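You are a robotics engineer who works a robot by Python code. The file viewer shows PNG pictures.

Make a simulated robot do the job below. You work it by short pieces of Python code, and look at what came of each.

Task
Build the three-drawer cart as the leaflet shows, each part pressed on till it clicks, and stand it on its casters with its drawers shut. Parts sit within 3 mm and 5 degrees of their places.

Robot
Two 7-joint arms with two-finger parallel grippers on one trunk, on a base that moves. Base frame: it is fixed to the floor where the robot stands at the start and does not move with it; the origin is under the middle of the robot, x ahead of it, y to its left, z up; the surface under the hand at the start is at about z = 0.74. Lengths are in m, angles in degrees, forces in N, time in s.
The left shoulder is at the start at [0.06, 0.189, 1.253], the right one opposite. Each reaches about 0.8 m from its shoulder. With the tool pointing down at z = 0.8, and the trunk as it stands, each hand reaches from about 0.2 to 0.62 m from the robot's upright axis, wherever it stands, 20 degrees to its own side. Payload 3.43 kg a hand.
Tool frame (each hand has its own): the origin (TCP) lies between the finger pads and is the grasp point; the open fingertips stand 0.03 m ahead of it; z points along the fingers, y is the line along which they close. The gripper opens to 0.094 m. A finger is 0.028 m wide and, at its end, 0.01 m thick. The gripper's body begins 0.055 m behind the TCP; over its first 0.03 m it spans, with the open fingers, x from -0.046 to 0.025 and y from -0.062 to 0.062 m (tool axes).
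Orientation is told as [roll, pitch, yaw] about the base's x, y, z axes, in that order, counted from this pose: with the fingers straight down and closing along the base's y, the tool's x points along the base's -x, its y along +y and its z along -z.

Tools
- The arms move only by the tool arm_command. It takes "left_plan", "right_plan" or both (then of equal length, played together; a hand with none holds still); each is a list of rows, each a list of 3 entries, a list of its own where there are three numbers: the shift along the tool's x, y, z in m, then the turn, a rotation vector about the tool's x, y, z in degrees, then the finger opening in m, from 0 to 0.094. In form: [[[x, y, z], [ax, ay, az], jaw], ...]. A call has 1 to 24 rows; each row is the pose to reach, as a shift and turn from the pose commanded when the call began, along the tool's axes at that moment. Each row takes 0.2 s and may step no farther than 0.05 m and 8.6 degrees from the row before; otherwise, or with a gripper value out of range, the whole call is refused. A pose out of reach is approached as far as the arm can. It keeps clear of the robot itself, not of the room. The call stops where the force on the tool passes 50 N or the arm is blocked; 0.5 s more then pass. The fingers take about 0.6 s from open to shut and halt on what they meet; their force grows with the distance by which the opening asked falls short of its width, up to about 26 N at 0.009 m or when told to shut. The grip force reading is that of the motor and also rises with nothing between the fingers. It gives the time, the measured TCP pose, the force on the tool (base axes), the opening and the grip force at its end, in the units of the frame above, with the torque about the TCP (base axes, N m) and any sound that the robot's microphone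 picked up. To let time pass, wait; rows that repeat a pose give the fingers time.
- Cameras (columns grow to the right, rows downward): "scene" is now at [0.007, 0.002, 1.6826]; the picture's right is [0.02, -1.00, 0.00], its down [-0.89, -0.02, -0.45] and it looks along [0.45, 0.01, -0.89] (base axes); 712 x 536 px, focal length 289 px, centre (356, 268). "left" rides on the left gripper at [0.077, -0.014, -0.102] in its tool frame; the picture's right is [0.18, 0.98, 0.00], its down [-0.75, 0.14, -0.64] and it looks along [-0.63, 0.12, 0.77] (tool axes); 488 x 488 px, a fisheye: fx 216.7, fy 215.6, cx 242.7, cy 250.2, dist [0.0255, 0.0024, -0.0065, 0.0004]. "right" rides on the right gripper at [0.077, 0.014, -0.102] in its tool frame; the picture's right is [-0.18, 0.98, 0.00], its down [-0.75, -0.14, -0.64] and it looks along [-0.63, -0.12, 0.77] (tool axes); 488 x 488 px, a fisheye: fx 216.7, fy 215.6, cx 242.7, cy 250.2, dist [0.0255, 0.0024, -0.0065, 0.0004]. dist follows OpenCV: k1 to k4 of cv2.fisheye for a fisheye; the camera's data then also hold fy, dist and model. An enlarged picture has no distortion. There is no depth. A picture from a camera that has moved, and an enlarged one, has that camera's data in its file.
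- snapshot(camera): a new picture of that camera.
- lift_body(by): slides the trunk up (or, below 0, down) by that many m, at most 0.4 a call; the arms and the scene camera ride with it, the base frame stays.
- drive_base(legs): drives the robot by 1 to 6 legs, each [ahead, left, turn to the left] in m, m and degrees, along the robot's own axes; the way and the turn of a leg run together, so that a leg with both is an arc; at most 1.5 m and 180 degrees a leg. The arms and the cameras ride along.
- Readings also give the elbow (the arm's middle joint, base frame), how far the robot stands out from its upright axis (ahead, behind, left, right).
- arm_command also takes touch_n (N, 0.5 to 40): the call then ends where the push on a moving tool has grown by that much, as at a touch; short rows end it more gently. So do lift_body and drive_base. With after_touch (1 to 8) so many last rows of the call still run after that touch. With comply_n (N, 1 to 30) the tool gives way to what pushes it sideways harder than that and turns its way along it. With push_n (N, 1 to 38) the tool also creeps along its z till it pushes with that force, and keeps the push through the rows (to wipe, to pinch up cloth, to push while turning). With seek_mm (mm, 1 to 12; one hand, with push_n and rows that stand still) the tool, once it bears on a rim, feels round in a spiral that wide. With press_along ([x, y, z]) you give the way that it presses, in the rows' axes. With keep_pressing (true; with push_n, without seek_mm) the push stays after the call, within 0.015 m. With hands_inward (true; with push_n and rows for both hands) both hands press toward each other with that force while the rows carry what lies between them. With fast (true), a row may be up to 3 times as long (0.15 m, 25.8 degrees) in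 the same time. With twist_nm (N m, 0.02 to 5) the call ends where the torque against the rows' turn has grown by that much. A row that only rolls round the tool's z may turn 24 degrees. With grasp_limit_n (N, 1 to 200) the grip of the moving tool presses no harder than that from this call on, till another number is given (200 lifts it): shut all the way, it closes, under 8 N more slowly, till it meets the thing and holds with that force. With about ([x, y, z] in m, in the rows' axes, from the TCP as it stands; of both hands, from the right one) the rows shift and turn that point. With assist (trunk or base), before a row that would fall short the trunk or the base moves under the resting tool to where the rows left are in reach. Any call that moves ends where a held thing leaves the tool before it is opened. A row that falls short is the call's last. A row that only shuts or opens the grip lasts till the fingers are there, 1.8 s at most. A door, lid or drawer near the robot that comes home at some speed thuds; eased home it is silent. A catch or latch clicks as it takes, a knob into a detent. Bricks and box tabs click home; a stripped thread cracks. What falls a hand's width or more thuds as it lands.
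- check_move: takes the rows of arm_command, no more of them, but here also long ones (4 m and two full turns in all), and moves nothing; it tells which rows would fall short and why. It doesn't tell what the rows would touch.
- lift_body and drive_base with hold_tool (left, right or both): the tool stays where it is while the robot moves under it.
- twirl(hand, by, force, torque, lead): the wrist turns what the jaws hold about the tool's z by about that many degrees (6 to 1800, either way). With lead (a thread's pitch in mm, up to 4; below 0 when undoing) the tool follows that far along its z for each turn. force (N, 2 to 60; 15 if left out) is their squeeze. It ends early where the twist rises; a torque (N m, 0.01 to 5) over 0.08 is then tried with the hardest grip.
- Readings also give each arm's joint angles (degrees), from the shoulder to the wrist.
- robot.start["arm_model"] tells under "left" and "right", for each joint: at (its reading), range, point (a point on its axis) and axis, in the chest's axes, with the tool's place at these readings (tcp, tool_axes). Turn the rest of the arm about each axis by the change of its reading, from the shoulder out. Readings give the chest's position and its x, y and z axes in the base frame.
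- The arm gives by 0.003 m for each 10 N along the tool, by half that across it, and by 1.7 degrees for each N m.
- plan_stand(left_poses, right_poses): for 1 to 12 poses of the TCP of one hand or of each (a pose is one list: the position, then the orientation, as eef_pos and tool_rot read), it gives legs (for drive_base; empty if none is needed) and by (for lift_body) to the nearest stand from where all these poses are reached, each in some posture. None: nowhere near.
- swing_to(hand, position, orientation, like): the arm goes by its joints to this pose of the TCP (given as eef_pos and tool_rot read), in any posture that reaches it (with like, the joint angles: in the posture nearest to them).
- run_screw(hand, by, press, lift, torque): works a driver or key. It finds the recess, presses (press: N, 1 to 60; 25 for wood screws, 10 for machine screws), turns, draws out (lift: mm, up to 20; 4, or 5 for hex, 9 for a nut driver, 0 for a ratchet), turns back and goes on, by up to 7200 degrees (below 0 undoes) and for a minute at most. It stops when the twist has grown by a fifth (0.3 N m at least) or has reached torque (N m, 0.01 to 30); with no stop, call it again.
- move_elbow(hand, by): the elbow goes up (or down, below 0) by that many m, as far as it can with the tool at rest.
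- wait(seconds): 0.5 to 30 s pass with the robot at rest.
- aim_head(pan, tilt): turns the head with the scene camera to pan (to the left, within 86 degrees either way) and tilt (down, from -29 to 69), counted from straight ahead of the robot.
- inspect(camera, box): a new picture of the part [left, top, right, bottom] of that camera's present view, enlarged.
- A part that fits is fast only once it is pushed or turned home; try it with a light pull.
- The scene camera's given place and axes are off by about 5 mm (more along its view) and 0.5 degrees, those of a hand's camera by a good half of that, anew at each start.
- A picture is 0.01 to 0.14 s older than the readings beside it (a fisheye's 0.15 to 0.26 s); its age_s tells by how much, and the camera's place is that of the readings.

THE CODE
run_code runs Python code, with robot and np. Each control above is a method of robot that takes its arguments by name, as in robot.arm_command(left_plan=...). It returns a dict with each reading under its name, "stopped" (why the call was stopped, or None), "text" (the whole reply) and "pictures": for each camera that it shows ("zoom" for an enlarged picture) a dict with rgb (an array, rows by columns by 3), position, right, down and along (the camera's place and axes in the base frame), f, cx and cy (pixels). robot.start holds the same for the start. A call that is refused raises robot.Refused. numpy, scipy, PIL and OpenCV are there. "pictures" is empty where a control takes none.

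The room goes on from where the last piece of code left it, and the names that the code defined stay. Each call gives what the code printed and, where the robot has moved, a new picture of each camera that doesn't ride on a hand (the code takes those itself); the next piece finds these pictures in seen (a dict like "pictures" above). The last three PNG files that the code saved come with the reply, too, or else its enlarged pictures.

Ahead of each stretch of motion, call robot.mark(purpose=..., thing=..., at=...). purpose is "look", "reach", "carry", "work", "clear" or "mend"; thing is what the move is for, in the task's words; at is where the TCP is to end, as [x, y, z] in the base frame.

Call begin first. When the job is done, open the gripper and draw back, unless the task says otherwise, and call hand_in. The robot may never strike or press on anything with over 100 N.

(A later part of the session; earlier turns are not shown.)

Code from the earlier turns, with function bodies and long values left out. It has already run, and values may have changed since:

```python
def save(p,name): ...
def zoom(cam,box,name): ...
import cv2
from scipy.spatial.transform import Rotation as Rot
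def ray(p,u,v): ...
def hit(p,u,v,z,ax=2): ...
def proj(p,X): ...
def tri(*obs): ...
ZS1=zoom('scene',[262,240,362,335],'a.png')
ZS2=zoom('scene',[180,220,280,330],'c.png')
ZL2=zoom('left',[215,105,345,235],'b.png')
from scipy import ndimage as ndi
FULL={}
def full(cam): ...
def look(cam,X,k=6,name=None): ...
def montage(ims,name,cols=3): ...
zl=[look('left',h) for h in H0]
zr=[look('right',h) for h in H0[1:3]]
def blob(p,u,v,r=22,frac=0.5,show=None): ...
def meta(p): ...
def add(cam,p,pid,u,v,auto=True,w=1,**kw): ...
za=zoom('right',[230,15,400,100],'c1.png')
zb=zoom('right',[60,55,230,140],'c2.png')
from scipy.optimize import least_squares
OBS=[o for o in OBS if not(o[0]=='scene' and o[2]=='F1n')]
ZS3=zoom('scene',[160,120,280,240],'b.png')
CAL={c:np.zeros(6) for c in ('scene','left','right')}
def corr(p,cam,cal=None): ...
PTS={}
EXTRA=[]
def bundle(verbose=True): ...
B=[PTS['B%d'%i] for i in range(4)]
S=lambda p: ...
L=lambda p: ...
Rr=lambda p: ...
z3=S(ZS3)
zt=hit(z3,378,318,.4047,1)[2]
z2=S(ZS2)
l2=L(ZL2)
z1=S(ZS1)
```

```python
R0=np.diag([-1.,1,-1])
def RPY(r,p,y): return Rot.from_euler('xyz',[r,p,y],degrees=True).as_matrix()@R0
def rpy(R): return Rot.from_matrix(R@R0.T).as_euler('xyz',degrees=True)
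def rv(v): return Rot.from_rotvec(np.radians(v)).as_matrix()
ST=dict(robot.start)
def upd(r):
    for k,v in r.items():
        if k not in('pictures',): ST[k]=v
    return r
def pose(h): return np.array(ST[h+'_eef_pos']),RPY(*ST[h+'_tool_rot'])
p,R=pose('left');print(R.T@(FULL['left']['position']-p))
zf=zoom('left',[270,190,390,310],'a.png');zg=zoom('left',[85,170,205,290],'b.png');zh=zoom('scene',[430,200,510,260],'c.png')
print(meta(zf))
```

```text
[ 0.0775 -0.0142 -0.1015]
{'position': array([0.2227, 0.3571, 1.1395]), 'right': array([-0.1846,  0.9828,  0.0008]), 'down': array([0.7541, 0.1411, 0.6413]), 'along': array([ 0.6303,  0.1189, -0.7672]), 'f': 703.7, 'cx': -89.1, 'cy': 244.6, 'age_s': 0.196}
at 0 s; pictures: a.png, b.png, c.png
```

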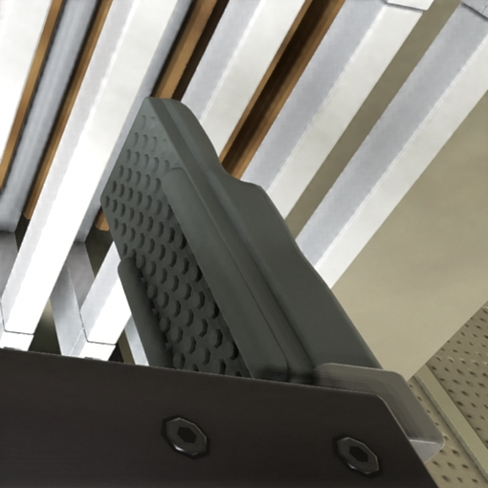

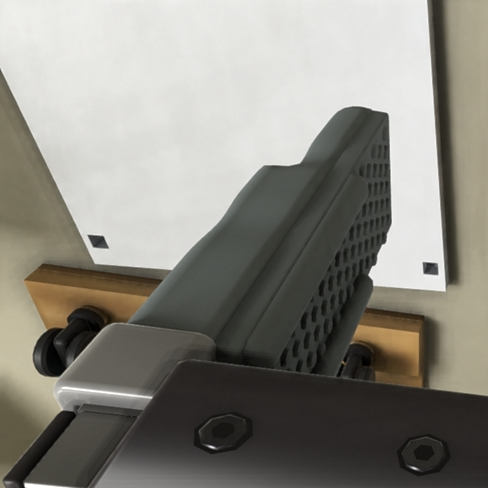

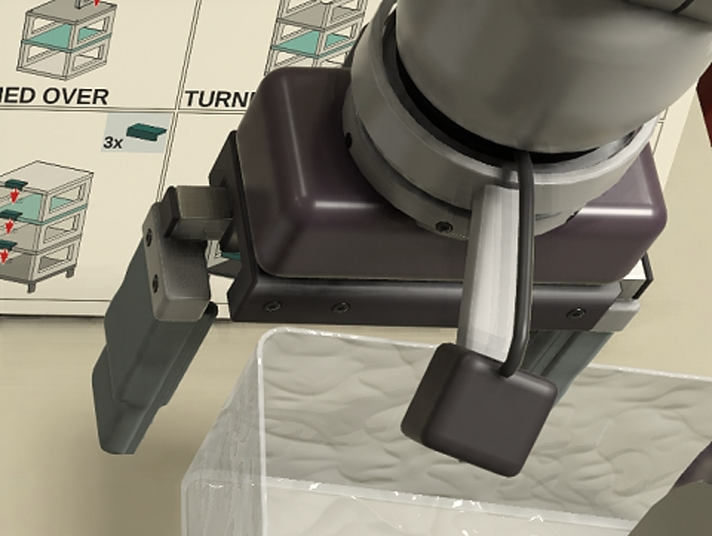

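```python
def intool(pic,h,u,v,val,ax):
    p,R=pose(h);o,d=ray(corr(pic,h),u,v);o=R.T@(o-p);d=R.T@d;return o+d*(val-o[ax])/d[ax]
for s in [(150,97),(180,100),(222,168),(258,187),(296,243),(380,368),(176,170),(400,375),(444,440)]: print(s,intool(zf,'left',*s,.013,0))
for s in [(388,113),(345,108),(300,163),(262,168),(130,322),(362,175)]: print(s,intool(zg,'left',*s,.013,0))
# ---- path helpers
def interp(a,b,t):
    return (a[0]+(b[0]-a[0])*t, a[1]@Rot.from_rotvec(Rot.from_matrix(a[1].T@b[1]).as_rotvec()*t).as_matrix(), a[2]+(b[2]-a[2])*t)
def cost(a,b,v=.047,w=8.0): return max(np.linalg.norm(a[0]-b[0])/v,np.degrees(Rot.from_matrix(a[1].T@b[1]).magnitude())/w,abs(a[2]-b[2])/.04,1e-6)
def dense(W,blend):
    D=[W[0]];cur=W[0]
    for i in range(1,len(W)):
        if i<len(W)-1:
            bl=blend[i-1] if hasattr(blend,'__len__') else blend
            l0=max(np.linalg.norm(W[i][0]-W[i-1][0]),1e-6);l1=max(np.linalg.norm(W[i+1][0]-W[i][0]),1e-6)
            a=interp(W[i],W[i-1],min(.5,bl/l0));b=interp(W[i],W[i+1],min(.5,bl/l1))
            D+=[interp(cur,a,t) for t in np.linspace(0,1,21)[1:]]
            D+=[interp(interp(a,W[i],t),interp(W[i],b,t),t) for t in np.linspace(0,1,15)[1:]];cur=b
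        else: D+=[interp(cur,W[i],t) for t in np.linspace(0,1,21)[1:]]
    return D
def sample(W,blend=.03,speed=1.,n=None,ease=True):
    D=dense(W,blend);s=np.r_[0,np.cumsum([cost(D[i],D[i+1]) for i in range(len(D)-1)])];T=s[-1]
    def prof(n):
        w=np.ones(n)
        if ease and n>=3: w[0]=.55;w[-1]=.4
        if ease and n>=6: w[-2]=.8
        return w
    if n is None:
        n=1
        while T/prof(n).sum()>speed: n+=1
    w=prof(n);ss=np.cumsum(w)/w.sum()*T;out=[]
    for x in ss:
        k=min(max(np.searchsorted(s,x)-1,0),len(D)-2);out.append(interp(D[k],D[k+1],np.clip((x-s[k])/(s[k+1]-s[k]),0,1)))
    return out
def rows(base,P):
    return [[(base[1].T@(q[0]-base[0])).tolist(),np.degrees(Rot.from_matrix(base[1].T@q[1]).as_rotvec()).tolist(),float(np.clip(q[2],0,.094))] for q in P]
JAW={'left':.094,'right':.094}
def cur(h): return (*pose(h),JAW[h])
def fill(h,W):
    out=[cur(h)]
    for w in W:
        w=list(w)+[None]*(3-len(w));a=out[-1]
        out.append((a[0] if w[0] is None else np.array(w[0],float),a[1] if w[1] is None else w[1],a[2] if w[2] is None else w[2]))
    return out
def brief(r,hs=('left','right')):
    print('t',r.get('clock'),'stopped:',r['stopped'])
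    for h in hs:
        if h+'_eef_pos' in r: print(' ',h,r[h+'_eef_pos'],r[h+'_tool_rot'],'F',r[h+'_force'],'T',r[h+'_ft_torque'],'w',r[h+'_width'],'g',r[h+'_grasp_force'],'q',r[h+'_joint angles'])
    known=('clock','left_','right_','trunk travel','robot x','stands out','chest ','head pan')
    for l in r['text'].split('\n'):
        if not l.startswith(known) or 'mean' in l: print('  |',l)
def go(left=None,right=None,blend=.03,speed=1.,hold=0,n=None,ease=True,**kw):
    Ws={h:fill(h,W) for h,W in(('left',left),('right',right)) if W is not None}
    N=n or max(len(sample(W,blend,speed,ease=ease)) for W in Ws.values())
    P={h:sample(W,blend,speed,N,ease) for h,W in Ws.items()}
    for h in P: P[h]+=[P[h][-1]]*hold
    N+=hold;k=(N+23)//24;cuts=np.linspace(0,N,k+1).round().astype(int);base={h:Ws[h][0] for h in Ws}
    for a,b in zip(cuts[:-1],cuts[1:]):
        r=upd(robot.arm_command(**{h+'_plan':rows(base[h],P[h][a:b]) for h in P},**kw))
        for h in P: base[h]=P[h][b-1];JAW[h]=P[h][b-1][2]
        if r['stopped']: break
    brief(r,list(P));return r
def check(left=None,right=None):
    kw={}
    for h,W in(('left',left),('right',right)):
        if W is not None: W=fill(h,W);kw[h+'_plan']=rows(W[0],W[1:])
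    r=robot.check_move(**kw);print(r['text']);return r
YAW=4.5
check(left=[([.4,.373,.86],RPY(0,0,0)),([.4,.373,.95],),([.407,.0455,.95],RPY(0,0,YAW)),([.407,.0455,.86],),([.4,.62,.86],RPY(0,0,0)),([.407,.0455,1.12],RPY(0,0,YAW))])
for al in (0,20,35):
    Rg=RPY(0,-(90-al),0);Rp=rv([0,0,YAW])@rv([-90,0,0])@Rg
    print(al,Rg[:,2],Rp[:,2])
    P=[[.62,.496,.92,*rpy(Rg)],[.62,.496,1.0,*rpy(Rg)],[.28,.19,.88,*rpy(Rp)]]
    print(robot.plan_stand(left_poses=[[float(x) for x in q] for q in P])['text'])
```

```text
(150, 97) [0.013  0.0512 0.0345]
(180, 100) [0.013  0.0586 0.0356]
(222, 168) [0.013  0.0589 0.009 ]
(258, 187) [0.013  0.0644 0.0042]
(296, 243) [ 0.013   0.0647 -0.0121]
(380, 368) [ 0.013   0.0652 -0.0393]
(176, 170) [0.013  0.0484 0.0056]
(400, 375) [ 0.013   0.0678 -0.0402]
(444, 440) [ 0.013   0.0679 -0.0508]
(388, 113) [ 0.013  -0.0495  0.0348]
(345, 108) [ 0.013  -0.0583  0.0336]
(300, 163) [ 0.013  -0.0588  0.0076]
(262, 168) [ 0.013  -0.064   0.0037]
(130, 322) [ 0.013  -0.064  -0.0392]
(362, 175) [ 0.013  -0.0474  0.0068]
every row is in reach
0 [ 1.  0. -0.] [ 0.9969  0.0785 -0.    ]
solution.py:74: UserWarning: Gimbal lock detected. Setting third angle to zero since it is not possible to uniquely determine all angles.
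legs: [[0.075, 0.075, 0.0], [0.0, 0.0, 15.0]]
by: -0.1
20 [ 0.9397  0.     -0.342 ] [ 0.9636 -0.2672 -0.    ]
legs: [[0.0, 0.15, 0.0]]
by: 0.0
35 [ 0.8192  0.     -0.5736] [ 0.8616 -0.5075 -0.    ]
legs: [[0.075, 0.0, 0.0]]
by: -0.1
at 0 s; pictures: scene
```

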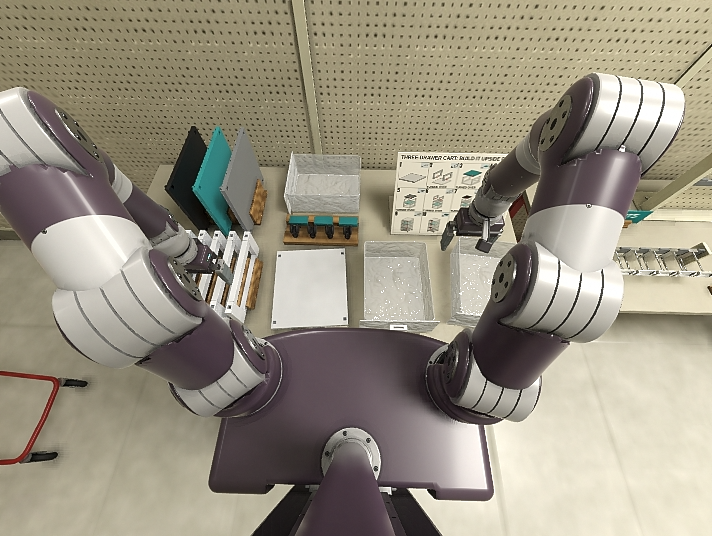

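```python
robot.mark(purpose='reach',thing='first side frame',at=[.4,.373,.857])
r=go(left=[([.3998,.373,.925],RPY(0,0,0),.034)])
full('left');save(FULL['left'],'a.png')
ids=['B0','B1','B2','B3','F0n','F1n']
Z={i:look('left',PTS[i]) for i in ids}
for i in ids: print(i,proj(corr(Z[i],'left'),PTS[i]))
montage([Z[i] for i in ids],'b.png')
```

```text
t 2.1 stopped: None
  left [0.3982, 0.3747, 0.9271] [0.3, -0.1, 0.1] F [-0.2, -0.3, -0.6] T [0.01, -0.01, 0.0] w 0.0341 g 0.1 q [28.7, 42.5, 31.3, 88.9, -0.5, 17.0, -28.2]
  | left joints allow a turn about the tool's z of: [140.0, -200.0]
B0 [271.3143 247.7369]
B1 [313.6046 268.8786]
B2 [  7.7712 161.0336]
B3 [407.3801 173.8179]
F0n [230.1771  95.1407]
F1n [ 95.0584 232.5307]
at 2 s; pictures: scene, a.png, b.png
```

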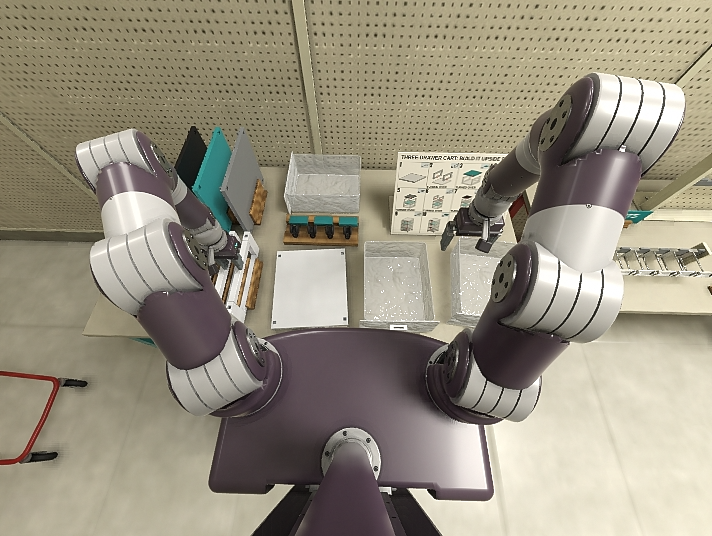

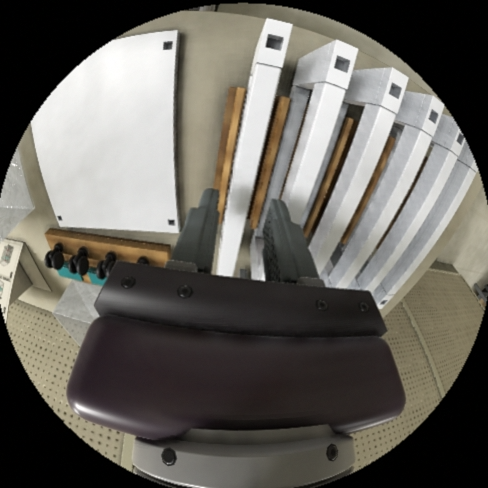

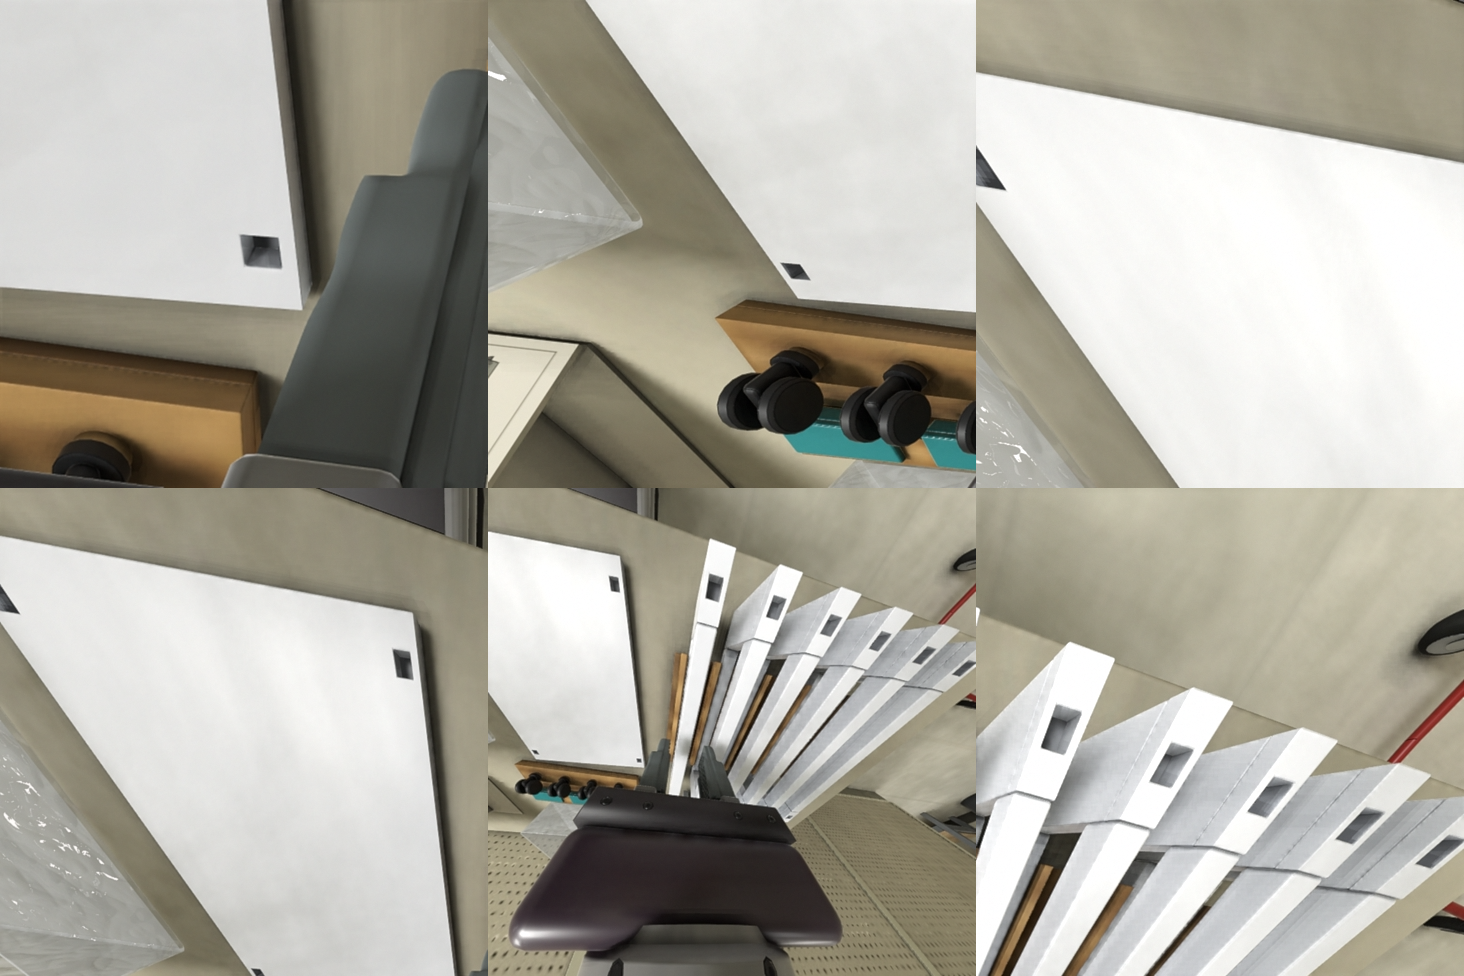

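```python
def look(cam,X,k=6,name=None,half=None):
    p=corr(FULL[cam],cam);u,v=proj(p,X);H,W=p['rgb'].shape[:2];hw,hh=W/k/2,H/k/2
    if half: hw=hh=half
    u=np.clip(u,hw,W-hw);v=np.clip(v,hh,H-hh)
    z=robot.inspect(camera=cam,box=[int(round(u-hw)),int(round(v-hh)),int(round(u+hw)),int(round(v+hh))])['pictures']['zoom']
    if name: save(z,name)
    return z
def quad(p,X,size=.010,n=(0,0,1),yaw=0,cam=None,span=.012,draw=None):
    # resample the plane round X and return the centre of the dark square, as pixel of p
    q=corr(p,cam);n=np.array(n,float);e1=rv([0,0,yaw])@np.array([1.,0,0]);e1-=n*(e1@n);e1/=np.linalg.norm(e1);e2=np.cross(n,e1)
    N=121;t=np.linspace(-span,span,N);G=np.array(X)+t[:,None,None]*e1+t[None,:,None]*e2-q['position']
    u=q['cx']+q['f']*(G@q['right'])/(G@q['along']);v=q['cy']+q.get('fy',q['f'])*(G@q['down'])/(G@q['along'])
    im=cv2.remap(np.asarray(p['rgb']).astype(np.uint8),(u-.5).astype(np.float32),(v-.5).astype(np.float32),cv2.INTER_CUBIC,borderMode=cv2.BORDER_REPLICATE)
    g=cv2.GaussianBlur(im.astype(np.float32).mean(2),(0,0),1);st=t[1]-t[0];h=int(round(size/2/st))
    g=np.minimum(g,np.percentile(g,75));g=np.maximum(g,np.percentile(g,12))
    gx=np.gradient(g,axis=0);gy=np.gradient(g,axis=1)
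    ax=ndi.uniform_filter1d(gx,int(1.6*h),axis=1);ay=ndi.uniform_filter1d(gy,int(1.6*h),axis=0)
    best=None
    for hh in range(h-3,h+4):
        e=[-np.roll(ax,hh,0),np.roll(ax,-hh,0),-np.roll(ay,hh,1),np.roll(ay,-hh,1)]
        sc=sum(np.sqrt(np.maximum(k,0)) for k in e);sc[:hh]=sc[-hh:]=0;sc[:,:hh]=sc[:,-hh:]=0
        sc=cv2.GaussianBlur(sc,(0,0),1);i,j=np.unravel_index(sc.argmax(),sc.shape)
        if best is None or sc[i,j]>best[0]: best=(sc[i,j],i,j,hh)
    s,i,j,hh=best;Y=np.array(X)+t[i]*e1+t[j]*e2
    im=cv2.resize(im,None,fx=2,fy=2);cv2.rectangle(im,(2*(j-hh),2*(i-hh)),(2*(j+hh)+1,2*(i+hh)+1),(255,0,0),1)
    if draw is not None: draw.append(im[::-1,::-1])
    return proj(q,Y),Y,2*hh*st,s
def see(cam,ids,pts=None,yaw=0,record=True,name='q.png',size=.010,**kw):
    dr=[];out={}
    for i in ids:
        X=(pts or PTS)[i];z=look(cam,X,half=(None if cam=='scene' else 22))
        uv,Y,sz,s=quad(z,X,cam=cam,yaw=yaw,draw=dr,size=size,**kw);out[i]=(z,uv,Y)
        print(cam,i,Y,'off mm',np.round((Y-X)*1000,1),'size %.1f score %.1f'%(sz*1000,s))
        if record: OBS.append((cam,meta(z),i,uv[0],uv[1],1))
    montage(dr,name,cols=5);return out
print(meta(FULL['left']))
p,R=pose('left');print(R.T@(FULL['left']['position']-p))
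for i,y in ((2,.4721),(3,.5212),(4,.571),(5,.621)): PTS['F%dn'%i]=np.array([.2753,y,.8671])
o=see('left',['B0','B1','B3'],yaw=4.5,name='q.png');o=see('left',['F%dn'%i for i in range(6)],name='q2.png')
```

```text
{'position': array([0.3219, 0.3576, 1.0275]), 'right': array([-0.1834,  0.983 ,  0.0021]), 'down': array([0.752 , 0.1389, 0.6444]), 'along': array([ 0.6332,  0.1197, -0.7647]), 'f': 216.7, 'cx': 242.7, 'cy': 250.2, 'fy': 215.6, 'dist': array([ 0.0255,  0.0024, -0.0065,  0.0004]), 'model': 'fisheye', 'age_s': 0.194}
[ 0.0762 -0.0164 -0.1006]
left B0 [0.5149 0.2817 0.7554] off mm [ 1.8 -2.9  0. ] size 10.8 score 21.2
left B1 [0.5343 0.051  0.7554] off mm [ 2.8 -4.4  0. ] size 11.2 score 19.8
left B3 [0.2662 0.2621 0.7555] off mm [ 1.6 -2.9  0. ] size 10.8 score 20.6
left F0n [0.2779 0.3711 0.8671] off mm [ 2.6 -2.2  0. ] size 10.8 score 19.8
left F1n [0.2781 0.4203 0.8671] off mm [ 2.8 -2.4  0. ] size 10.8 score 18.7
left F2n [0.2783 0.4693 0.8671] off mm [ 3.  -2.8  0. ] size 10.8 score 18.5
left F3n [0.2785 0.518  0.8671] off mm [ 3.2 -3.2  0. ] size 10.8 score 18.3
left F4n [0.2787 0.5666 0.8671] off mm [ 3.4 -4.4  0. ] size 10.8 score 17.8
left F5n [0.2789 0.615  0.8671] off mm [ 3.6 -6.   0. ] size 10.4 score 17.9
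at 2 s; pictures: q.png, q2.png
```

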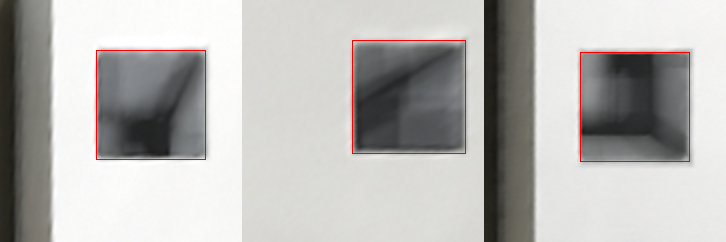

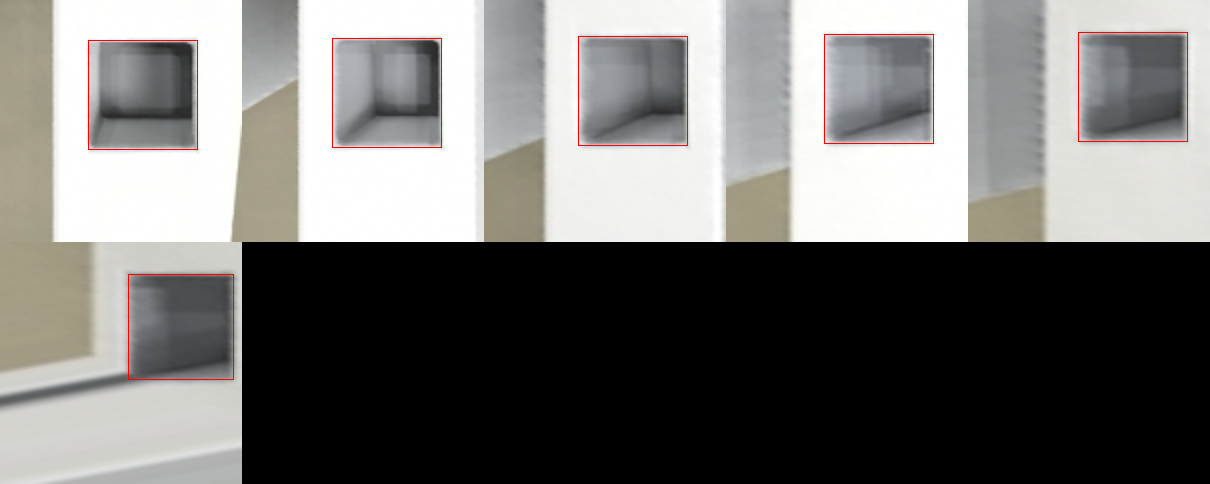

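```python
r=robot.snapshot(camera='left');print(r['text'],list(r.keys()));print(meta(r['pictures']['left']))
print(ST['text'])
full('scene');print(meta(FULL['scene']));full('right');print(meta(FULL['right']))
o=see('scene',['B0','B1','B2','B3'],yaw=4.5,name='q.png')
add('left',ZL2,'F2n',353,238.6,auto=False) if not any(k[2]=='F2n' and k[1]['position'][2]>1.1 for k in OBS) else None
bundle()
```

```text
taken ['stopped', 'text', 'taken', 'pictures']
{'position': array([0.3219, 0.3576, 1.0275]), 'right': array([-0.1834,  0.983 ,  0.0021]), 'down': array([0.752 , 0.1389, 0.6444]), 'along': array([ 0.6332,  0.1197, -0.7647]), 'f': 216.7, 'cx': 242.7, 'cy': 250.2, 'fy': 215.6, 'dist': array([ 0.0255,  0.0024, -0.0065,  0.0004]), 'model': 'fisheye', 'age_s': 0.194}
clock: 2.1
left_eef_pos: [0.3982, 0.3747, 0.9271]
left_tool_rot: [0.3, -0.1, 0.1]
left_force: [-0.2, -0.3, -0.6]
left_ft_torque: [0.01, -0.01, 0.0]
left_width: 0.0341
left_grasp_force: 0.1
left_joint angles: [28.7, 42.5, 31.3, 88.9, -0.5, 17.0, -28.2]
left_elbow: [0.2986, 0.3182, 1.3811]
right_eef_pos: [0.4077, -0.2764, 1.0557]
right_tool_rot: [0.0, 0.2, 0.0]
right_force: [1.3, -0.4, 0.2]
right_ft_torque: [-0.04, -0.01, 0.02]
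right_width: 0.0938
right_grasp_force: 0.0
right_joint angles: [14.3, 25.0, 19.3, 108.7, -0.1, 27.1, -14.2]
right_elbow: [0.2563, -0.2379, 1.4873]
left joints allow a turn about the tool's z of: [140.0, -200.0]
trunk travel left (down, up): [-0.825, 0.165]
robot x, y, heading: [-0.0018, -0.0007, 0.1]
stands out: [0.457, 0.23, 0.423, 0.339]
chest position: [0.0014, 0.0001, 1.2524]
chest axes: [[1.0, 0.0, -0.0018], [0.0, 1.0, -0.0004], [0.0018, 0.0004, 1.0]]
head pan, tilt: [1.4, 62.9]
{'position': array([0.0078, 0.0021, 1.6826]), 'right': array([ 0.0237, -0.9997,  0.0003]), 'down': array([-0.8907, -0.0213, -0.454 ]), 'along': array([ 0.4539,  0.0105, -0.891 ]), 'f': 288.7, 'cx': 356.0, 'cy': 268.0, 'age_s': 0.099}
{'position': array([ 0.331 , -0.2627,  1.1591]), 'right': array([ 0.1838,  0.983 , -0.0009]), 'down': array([ 0.7551, -0.1405,  0.6404]), 'along': array([ 0.6294, -0.1184, -0.768 ]), 'f': 216.7, 'cx': 242.7, 'cy': 250.2, 'fy': 215.6, 'dist': array([ 0.0255,  0.0024, -0.0065,  0.0004]), 'model': 'fisheye', 'age_s': 0.217}
scene B0 [0.5133 0.2845 0.7554] off mm [0.2 0.  0. ] size 10.8 score 21.7
scene B1 [0.5317 0.0554 0.7554] off mm [0.2 0.  0. ] size 10.8 score 20.9
scene B2 [0.2828 0.0355 0.7554] off mm [ 0.  -0.2  0. ] size 10.8 score 22.3
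scene B3 [0.2645 0.2652 0.7555] off mm [-0.   0.2  0. ] size 10.8 score 21.7
scene [-0.0323  0.6438  0.107 ] [ 0.9673  6.0272 -1.3433]
left [-0.4128 -0.8344  0.3264] [1.9006 2.0877 0.5788]
right [ 0.0664 -0.3161 -0.191 ] [-2.0097 -0.2279  1.0083]
B0 [0.5159 0.2807 0.7564]
B1 [0.5328 0.051  0.7566]
B2 [0.2832 0.0339 0.7564]
B3 [0.2673 0.2636 0.7563]
F0n [0.2792 0.3731 0.8619]
F1n [0.2797 0.4232 0.8618]
F2n [0.2803 0.474  0.86  ]
F3n [0.2809 0.5243 0.8595]
Gln [0.617  0.4003 0.7667]
scene B0 [-0.1 -0.  -0. ]
scene B1 [ 0.2 -0.4  0.1]
scene B2 [-0.1  0.2 -0. ]
scene B3 [0.5 0.4 0.2]
left B0 [ 0.4 -0.5  0.4]
left B1 [ 0. -0.  0.]
left B2 [ 0.2 -0.3  0.3]
left B3 [ 0.5 -0.6  0.2]
right B1 [ 0.2 -0.2 -0. ]
right B2 [-0.5  0.3  0.2]
scene F0n [-0.8 -0.6 -0.5]
left F0n [ 0.3 -0.1  0.1]
left F1n [ 0.3 -0.2  0. ]
left F2n [0. 0. 0.]
left F3n [0.1 0.1 0. ]
scene F1n [-0.3  0.  -0.1]
right B0 [-0.1  0.  -0. ]
right Gln [-0.3  0.  -0.2]
scene Gln [ 0.4 -0.   0.3]
left B0 [-0.2  0.4 -0.3]
left B1 [-0.5  0.9 -1.5]
left B3 [-1.   0.1  0.1]
left F0n [-0.   0.3  0. ]
left F1n [-0.2  0.2  0.1]
left F2n [-0. -0. -0.]
left F3n [-0.  -0.1 -0. ]
scene B0 [-0. -0. -0.]
scene B1 [ 0.1 -0.5  0. ]
scene B2 [-0.1  0.3 -0. ]
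scene B3 [0.4 0.5 0.3]
cost 27.077811808072948
at 2 s; pictures: q.png
```

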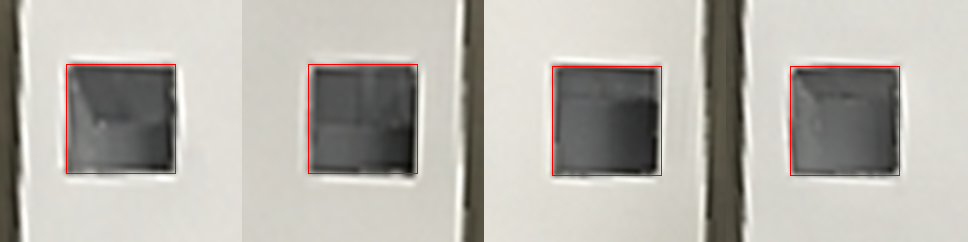

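```python
r=upd(robot.wait(seconds=.5));brief(r)
OBS=[k for k in OBS if not(k[0]=='left' and k[1]['position'][2]<1.1)]
full('left');print(meta(FULL['left']))
bundle(False)
for i,y in ((2,.4721),(3,.5212),(4,.571),(5,.621)): PTS['F%dn'%i]=np.array([.2753,y,.8671])
o=see('left',['B0','B1','B3'],yaw=4.5,name='q.png');o=see('left',['F%dn'%i for i in range(6)],name='q2.png')
```

```text
t 2.6 stopped: None
  left [0.3982, 0.3747, 0.9269] [0.3, -0.1, 0.1] F [-0.1, 0.7, -1.0] T [0.02, 0.03, 0.02] w 0.0341 g 0.1 q [28.7, 42.5, 31.3, 88.9, -0.5, 17.0, -28.2]
  right [0.4078, -0.2764, 1.0557] [0.0, 0.2, 0.0] F [-0.3, -0.7, -0.6] T [-0.02, -0.02, -0.02] w 0.0938 g 0.0 q [14.3, 25.0, 19.3, 108.7, -0.1, 27.1, -14.2]
  | left_mean force: [0.18, -0.14, -0.08]
  | right_mean force: [-0.04, -0.05, -0.35]
{'position': array([0.3219, 0.3576, 1.0274]), 'right': array([-0.1834,  0.983 ,  0.002 ]), 'down': array([0.7523, 0.1391, 0.644 ]), 'along': array([ 0.6328,  0.1195, -0.765 ]), 'f': 216.7, 'cx': 242.7, 'cy': 250.2, 'fy': 215.6, 'dist': array([ 0.0255,  0.0024, -0.0065,  0.0004]), 'model': 'fisheye', 'age_s': 0.17}
scene [-0.2824  0.3643 -0.2574] [ 2.5474  2.4666 -0.3592]
left [-0.1966 -0.1597  0.1579] [ 0.2091  1.5914 -1.4414]
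right [ 0.0406 -0.0544 -0.4435] [ 0.2465 -0.9455  1.8247]
B0 [0.5131 0.2845 0.7554]
B1 [0.5315 0.0554 0.7554]
B2 [0.2828 0.0356 0.7554]
B3 [0.2645 0.265  0.7555]
F0n [0.2753 0.3733 0.8668]
F1n [0.2753 0.4228 0.8667]
Gln [0.6133 0.4046 0.7661]
cost 4.90942475462484
left B0 [0.5141 0.2826 0.7554] off mm [ 1.  -1.9  0. ] size 10.8 score 21.1
left B1 [0.5331 0.0529 0.7554] off mm [ 1.6 -2.5  0. ] size 10.8 score 18.8
left B3 [0.2663 0.2631 0.7555] off mm [ 1.8 -1.9  0. ] size 10.8 score 20.5
left F0n [0.2781 0.3717 0.8668] off mm [ 2.8 -1.6  0. ] size 10.8 score 19.4
left F1n [0.2783 0.4206 0.8667] off mm [ 3.  -2.2  0. ] size 10.8 score 19.0
left F2n [0.2787 0.4689 0.8671] off mm [ 3.4 -3.2  0. ] size 10.4 score 18.5
left F3n [0.2789 0.5174 0.8671] off mm [ 3.6 -3.8  0. ] size 10.4 score 18.2
left F4n [0.2791 0.5656 0.8671] off mm [ 3.8 -5.4  0. ] size 10.4 score 18.3
left F5n [0.2793 0.6142 0.8671] off mm [ 4.  -6.8  0. ] size 10.0 score 11.4
at 3 s; pictures: scene, q.png, q2.png
```

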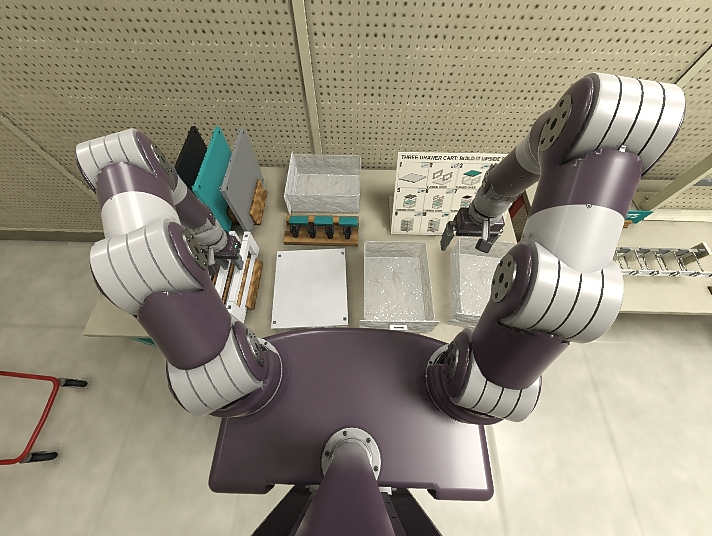

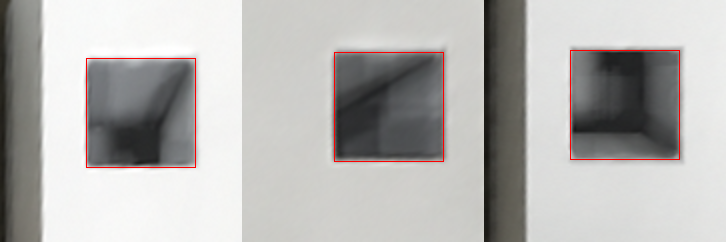

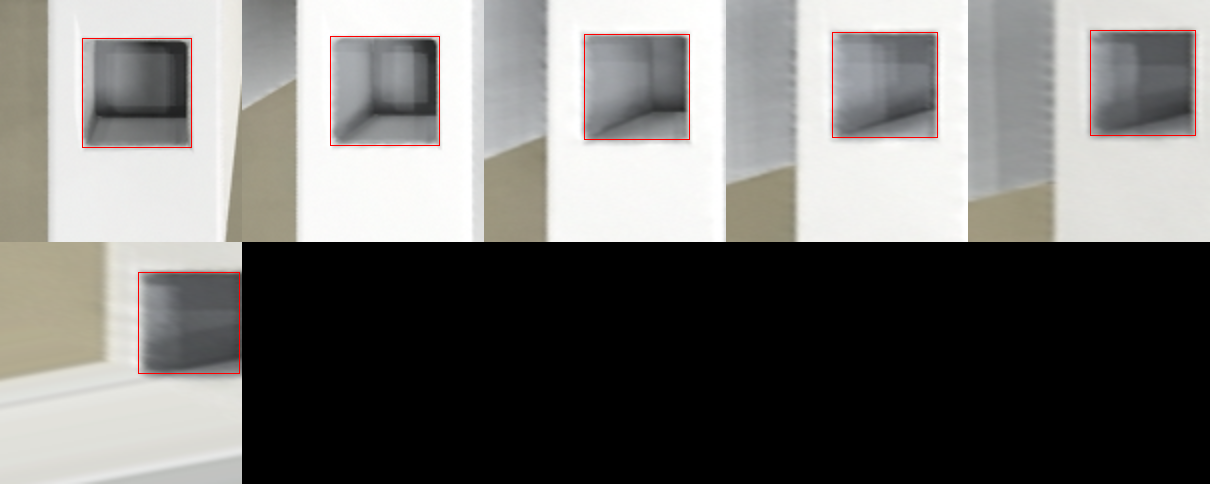

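```python
OBS=[k for k in OBS if k[2]!='F5n']
EXTRA.clear()
def ex(P):
    r=[(P['B%d'%i][2]-P['B0'][2])/.0001 for i in (1,2,3)]+[(P['F%dn'%i][2]-P['F0n'][2])/.0003 for i in (1,2,3)]
    B=[P['B%d'%i] for i in range(4)];n=np.linalg.norm
    r+=list((B[0]-B[1]-B[3]+B[2])/.0001)+[(n(B[0]-B[2])-n(B[1]-B[3]))/.0001]
    return r
EXTRA.append(ex);bundle()
B=[PTS['B%d'%i] for i in range(4)];print([np.linalg.norm(B[i]-B[(i+1)%4]) for i in range(4)])
for c in('left','right'):
    q=robot.start['pictures'][c];p=np.array(robot.start[c+'_eef_pos']);R=RPY(*robot.start[c+'_tool_rot'])
    print(R.T@(q['position']-p),(R.T@np.array([q['right'],q['down'],q['along']]).T).T)
```

```text
scene [-0.0863  0.4956  0.0942] [ 2.6589  5.8086 -1.7871]
left [-0.2182 -0.587   0.4481] [2.0242 3.4357 0.1249]
right [ 0.0907 -0.3103 -0.1751] [-1.7833 -1.0767  1.6456]
B0 [0.5164 0.2826 0.7544]
B1 [0.5328 0.0524 0.7544]
B2 [0.283  0.0346 0.7544]
B3 [0.2666 0.2648 0.7544]
F0n [0.2789 0.3747 0.8603]
F1n [0.2794 0.4253 0.8603]
F2n [0.28   0.4758 0.8602]
F3n [0.2806 0.5261 0.8602]
Gln [0.6176 0.4027 0.7645]
scene B0 [0.2 0.  0.1]
scene B1 [-0.  -0.2 -0. ]
scene B2 [0.  0.1 0. ]
scene B3 [0.3 0.2 0.1]
left B0 [ 0.5 -0.3  0.4]
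left B1 [-0.1 -0.1  0. ]
left B2 [ 0.3 -0.2  0.2]
left B3 [ 0.3 -0.6  0.2]
right B1 [-0.  -0.1 -0.1]
right B2 [-0.2 -0.1 -0. ]
scene F0n [-0.7 -0.6 -0.5]
left F0n [ 0. -0. -0.]
left F1n [ 0.  -0.2 -0. ]
left F2n [ 0.1 -0.1 -0. ]
left F3n [ 0.2 -0.1 -0. ]
scene F1n [-0.2  0.2  0. ]
right B0 [ 0.1 -0.   0. ]
right Gln [-0.3  0.  -0.2]
scene Gln [ 0.5 -0.   0.3]
scene B0 [0.2 0.  0.1]
scene B1 [-0.1 -0.3 -0.1]
scene B2 [-0.   0.2 -0. ]
scene B3 [0.2 0.3 0.1]
left B0 [-0.1  0.5 -0.2]
left B1 [-0.5  0.6 -1.1]
left B3 [-0.8  0.1  0.1]
left F0n [ 0.2  0.2 -0. ]
left F1n [0.  0.1 0. ]
left F2n [-0.1  0.1  0.1]
left F3n [-0.2  0.1  0.1]
cost 20.589547482030383
[np.float64(0.23082499099672849), np.float64(0.2504354352578461), np.float64(0.23082777934343415), np.float64(0.25041929946997954)]
[ 0.0775 -0.0142 -0.1015] [[ 0.1846  0.9828 -0.0019]
 [-0.7519  0.14   -0.6442]
 [-0.633   0.1202  0.7648]]
[ 0.0772  0.0136 -0.103 ] [[-0.1838  0.983  -0.0002]
 [-0.7522 -0.1408 -0.6437]
 [-0.6329 -0.1181  0.7651]]
at 3 s; pictures: none, as the robot has not moved
```

```python
def vkey(cam,p): return (cam,)+tuple(np.round(p['position'],4))+tuple(np.round(p['along'],4))
VIEW={}
def bundle(verbose=False,ps=1.,vt=.0006,vr=.08,show=True):
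    cnt={}
    for o in OBS: cnt.setdefault(o[2],set()).add(vkey(o[0],o[1]))
    ids=sorted(i for i in cnt if len(cnt[i])>1);ob=[o for o in OBS if o[2] in ids];cams=list(CAL)
    vs=sorted({vkey(o[0],o[1]) for o in ob});nv=len(vs)
    ci=np.array([cams.index(o[0]) for o in ob]);vi=np.array([vs.index(vkey(o[0],o[1])) for o in ob]);pi=np.array([ids.index(o[2]) for o in ob])
    Rc=np.array([corr(o[1],o[0],{o[0]:np.zeros(6)})[k] for o in ob for k in('right','down','along')]).reshape(-1,3,3).transpose(0,2,1)
    O=np.array([o[1]['position'] for o in ob]);W=np.array([o[5] for o in ob])
    dc=np.array([[(o[3]-o[1]['cx'])/o[1]['f'],(o[4]-o[1]['cy'])/o[1]['f'],1] for o in ob]);dc/=np.linalg.norm(dc,axis=1)[:,None]
    x0=np.concatenate([CAL[c] for c in cams]+[np.zeros(6*nv)]+[tri(*[(corr(o[1],o[0]),o[3],o[4]) for o in ob if o[2]==i])[0] for i in ids])
    sig=np.array([np.r_[[np.radians(.4)]*3,.004,.004,.007]]+[np.r_[[np.radians(.25)]*3,.0022,.0022,.003]]*2)*ps
    sv=np.array([np.r_[[np.radians(vr)]*3,[vt]*3]*(0.3 if v[0]=='scene' else 1) for v in vs])
    def f(x,rep=False):
        C=x[:18].reshape(3,6);V=x[18:18+6*nv].reshape(nv,6);P=x[18+6*nv:].reshape(-1,3);c=C[ci]+V[vi]
        d=np.einsum('nij,nj->ni',Rc,Rot.from_rotvec(c[:,:3]).apply(dc));o=O+np.einsum('nij,nj->ni',Rc,c[:,3:])
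        e=P[pi]-o;dist=np.linalg.norm(e,axis=1);e=e-d*(e*d).sum(1)[:,None]
        if rep:
            for k,q in zip(ob,e): print(k[0],k[2],np.round(q*1000,1))
        PP=dict(zip(ids,P))
        return np.concatenate([(e*(W/(.0001+dist*.0002))[:,None]).ravel(),(C/sig).ravel(),(V/sv).ravel()]+[np.array(g(PP)) for g in EXTRA])
    s=least_squares(f,x0,x_scale=1e-3,loss='soft_l1',f_scale=2.5)
    for k,c in enumerate(cams): CAL[c]=s.x[6*k:6*k+6];print(c,np.round(np.degrees(CAL[c][:3]),2),np.round(CAL[c][3:]*1000,1))
    for k,v in enumerate(vs):
        VIEW[v]=s.x[18+6*k:24+6*k]
        if show: print(' view',v[0],np.array(v[1:4]),np.round(np.degrees(VIEW[v][:3]),2),np.round(VIEW[v][3:]*1000,1))
    for k,i in enumerate(ids):
        PTS[i]=s.x[18+6*nv+3*k:21+6*nv+3*k]
        if show: print(i,PTS[i])
    if verbose: f(s.x,True)
    print('cost',s.cost)
bundle(ps=5,vt=1e-5,vr=.001);bundle(ps=1,vt=.001,vr=.15)
```

```text
scene [0.38 1.12 1.3 ] [-4.2 13.8 -3.3]
left [-0.58 -0.87  1.6 ] [-3.   8.8  0. ]
right [-0.08 -1.33  0.8 ] [-3.9 -5.  -6.5]
 view left [0.2227 0.3571 1.1395] [-0. -0. -0.] [-0.  0. -0.]
 view left [0.3219 0.3576 1.0274] [0. 0. 0.] [ 0. -0.  0.]
 view right [ 0.3308 -0.2631  1.1587] [-0. -0.  0.] [-0. -0. -0.]
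 view scene [0.007  0.002  1.6826] [ 0.  0. -0.] [ 0. -0. -0.]
 view scene [0.0078 0.0021 1.6826] [-0. -0.  0.] [-0.  0.  0.]
B0 [0.5224 0.2767 0.7564]
B1 [0.5338 0.0467 0.7564]
B2 [0.283  0.0343 0.7563]
B3 [0.2716 0.2643 0.7563]
F0n [0.2852 0.3726 0.8658]
F1n [0.2866 0.4229 0.8657]
F2n [0.2882 0.4733 0.8657]
F3n [0.2897 0.5238 0.8657]
Gln [0.6271 0.3951 0.7661]
cost 17.190945620425374
scene [-0.18  0.29 -0.15] [ 4.1  4.3 -0.6]
left [-0.17 -0.03  0.31] [ 1.   2.1 -1.5]
right [ 0.02 -0.09 -0.31] [ 0.  -0.7  2.3]
 view left [0.2227 0.3571 1.1395] [-0.02 -0.1   0.01] [-0.5  0.5  0.3]
 view left [0.3219 0.3576 1.0274] [-0.04  0.08  0.09] [ 0.8 -0.1 -0.5]
 view right [ 0.3308 -0.2631  1.1587] [ 0.01 -0.03 -0.1 ] [ 0.  -0.1  0.3]
 view scene [0.007  0.002  1.6826] [ 0.  0. -0.] [ 0.  0. -0.]
 view scene [0.0078 0.0021 1.6826] [-0.  0.  0.] [-0.  0.  0.]
B0 [0.5149 0.285  0.7538]
B1 [0.5328 0.0552 0.7538]
B2 [0.2832 0.0357 0.7538]
B3 [0.2653 0.2655 0.7538]
F0n [0.2768 0.3745 0.8639]
F1n [0.2769 0.4246 0.8638]
F2n [0.2771 0.4746 0.8638]
F3n [0.2773 0.5247 0.8638]
Gln [0.6156 0.4055 0.7641]
cost 9.618273333340628
at 3 s; pictures: none, as the robot has not moved
```

```python
CMD={'left':(np.array([.3998,.373,.925]),RPY(0,0,0)),'right':(np.array([.4076,-.2767,1.0554]),RPY(0,.2,0))}
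def cur(h): return (*CMD[h],JAW[h])
ERR={'left':[],'right':[]}
def sync(h): CMD[h]=pose(h)
def go(left=None,right=None,blend=.03,speed=1.,hold=0,n=None,ease=True,P=None,quiet=False,**kw):
    if P is None:
        Ws={h:fill(h,W) for h,W in(('left',left),('right',right)) if W is not None}
        N=n or max(len(sample(W,blend,speed,ease=ease)) for W in Ws.values())
        P={h:sample(W,blend,speed,N,ease) for h,W in Ws.items()}
    P={h:list(P[h])+[P[h][-1]]*hold for h in P};N=len(next(iter(P.values())))
    k=(N+23)//24;cuts=np.linspace(0,N,k+1).round().astype(int)
    for a,b in zip(cuts[:-1],cuts[1:]):
        r=upd(robot.arm_command(**{h+'_plan':rows(CMD[h],P[h][a:b]) for h in P},**kw))
        for h in P:
            CMD[h]=P[h][b-1][:2];JAW[h]=P[h][b-1][2]
            if r['stopped'] or 'push_n' in kw or 'comply_n' in kw: sync(h)
        if r['stopped']: break
    if not quiet: brief(r,list(P))
    for h in P:
        p,R=pose(h);e=np.r_[(p-CMD[h][0])*1000,np.degrees(Rot.from_matrix(R@CMD[h][1].T).as_rotvec())];ERR[h].append(e)
        if not quiet: print('  read-cmd',h,np.round(e,1))
    return r
def grip(h,w,n=1,**kw): return go(P={h:[(*CMD[h],w)]*n},**kw)
r=go(left=[([.4015,.3742,.853],)])
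r=grip('left',0)
robot.mark(purpose='carry',thing='first side frame',at=[.408,.0455,.853])
r=go(left=[([.4015,.3742,.90],)],speed=.6,hold=2)
```

```text
t 3.5 stopped: None
  left [0.4004, 0.3753, 0.8543] [0.2, 0.0, 0.1] F [0.0, 0.1, -0.4] T [-0.02, 0.0, 0.02] w 0.0341 g 0.0 q [28.7, 55.1, 32.1, 79.7, -0.6, 12.8, -28.2]
  | left joints allow a turn about the tool's z of: [140.0, -200.0]
  read-cmd left [-1.1  1.1  1.3  0.2  0.   0.1]
t 4.0 stopped: None
  left [0.4008, 0.3754, 0.8547] [0.2, 0.0, 0.1] F [-0.9, 0.2, -0.3] T [0.0, -0.01, 0.01] w 0.0219 g 26.4 q [28.7, 55.2, 32.0, 79.6, -0.5, 12.9, -28.2]
  | left_mean force: [-0.38, -0.15, -0.23]
  | right_mean force: [-0.35, 0.26, -0.05]
  | left joints allow a turn about the tool's z of: [140.0, -200.0]
  read-cmd left [-0.7  1.2  1.7  0.2  0.   0.1]
t 5.0 stopped: None
  left [0.4008, 0.3743, 0.9014] [0.2, 0.0, 0.0] F [-0.2, 0.0, -1.2] T [0.02, 0.0, 0.0] w 0.0219 g 25.4 q [28.5, 46.7, 31.8, 85.6, -0.5, 15.7, -28.0]
  | left_mean force: [-0.32, -0.08, -0.45]
  | right_mean force: [0.05, 0.11, 0.05]
  | left joints allow a turn about the tool's z of: [140.0, -200.0]
  read-cmd left [-0.7  0.1  1.4  0.2  0.   0. ]
at 5 s; pictures: scene
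```

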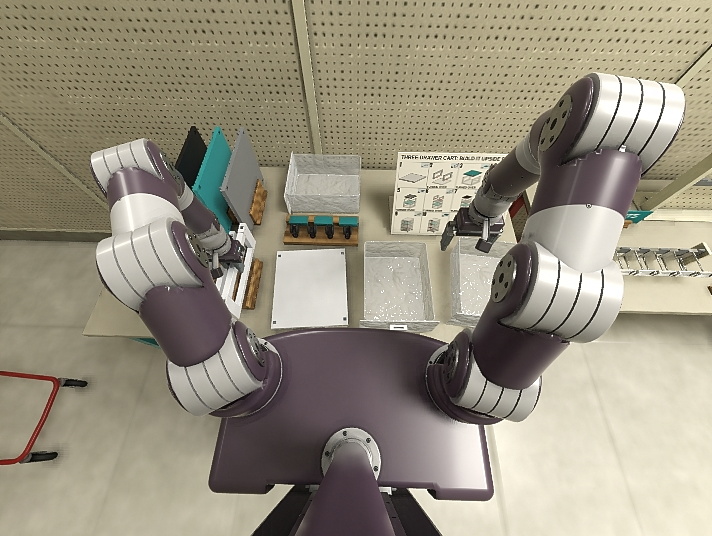

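```python
full('left');full('scene');full('right')
save(FULL['left'],'a.png');z1=zoom('left',[200,150,320,290],'b.png');z2=zoom('scene',[190,215,280,315],'c.png')
```

```text
at 5 s; pictures: a.png, b.png, c.png
```

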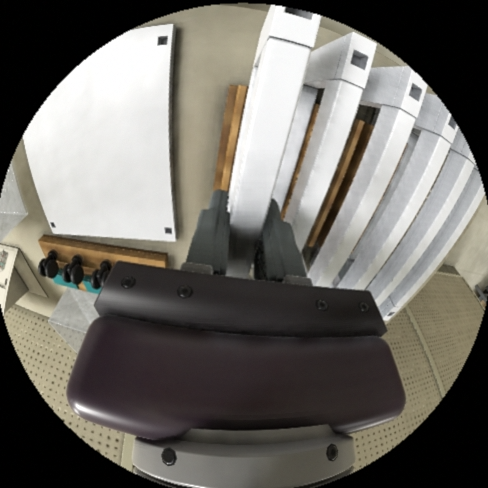

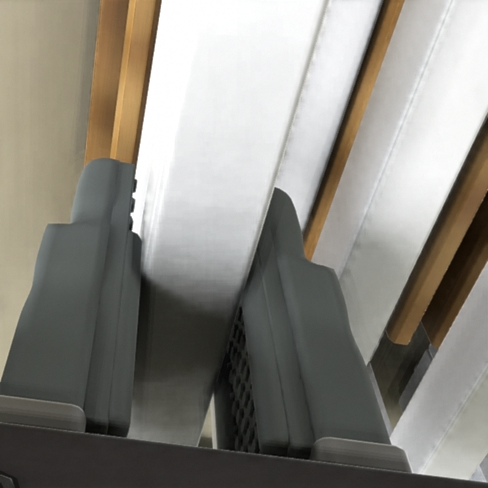

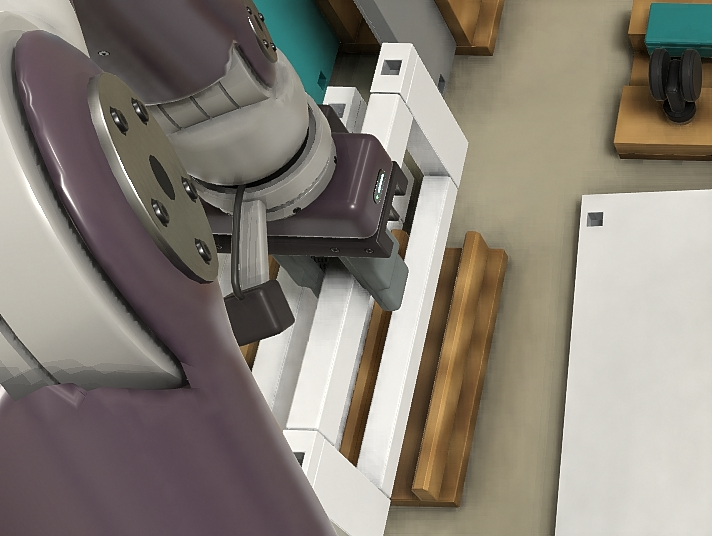

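```python
for s in [(163,0),(143,240),(327,0),(243,290)]: print(intool(z1,'left',*s,-.0105,2))
q=S(z2);print([hit(q,*s,.3655,1) for s in [(415,43),(467,143),(457,190),(450,177),(405,95),(413,121),(390,497)]],hit(q,391,68,.911))
r=go(left=[([.402,.33,.905],),([.4077,.09,.90],RPY(0,0,4.47)),([.4077,.0452,.875],)],hold=2)
full('left');full('scene');full('right')
save(FULL['left'],'a.png');z1=zoom('scene',[285,225,405,345],'b.png');z2=look('right',[.53,.055,.765],half=25,name='c.png')
```

```text
[ 0.0548 -0.0109 -0.0105]
[ 0.0202 -0.0083 -0.0105]
[ 0.0585  0.0094 -0.0105]
[ 0.0138  0.0095 -0.0105]
[array([0.5517, 0.3655, 0.9043]), array([0.547 , 0.3655, 0.7974]), array([0.5106, 0.3655, 0.7974]), array([0.5115, 0.3655, 0.8127]), array([0.5159, 0.3655, 0.9013]), array([0.5092, 0.3655, 0.8831]), array([0.2979, 0.3655, 0.8002])] [0.5285 0.3731 0.911 ]
t 7.4 stopped: None
  left [0.4072, 0.0436, 0.8767] [-0.1, -0.2, 4.5] F [0.8, -0.2, -0.8] T [0.0, 0.02, 0.0] w 0.0219 g 26.0 q [-22.7, 49.8, 33.8, 84.2, 0.0, 12.0, 27.2]
  | left_mean force: [0.29, -0.59, -1.31]
  | right_mean force: [0.1, -0.15, -0.03]
  | left joints allow a turn about the tool's z of: [200.0, -140.0]
  read-cmd left [-0.5 -1.6  1.7 -0.1 -0.2  0. ]
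at 7 s; pictures: scene, a.png, b.png, c.png
```

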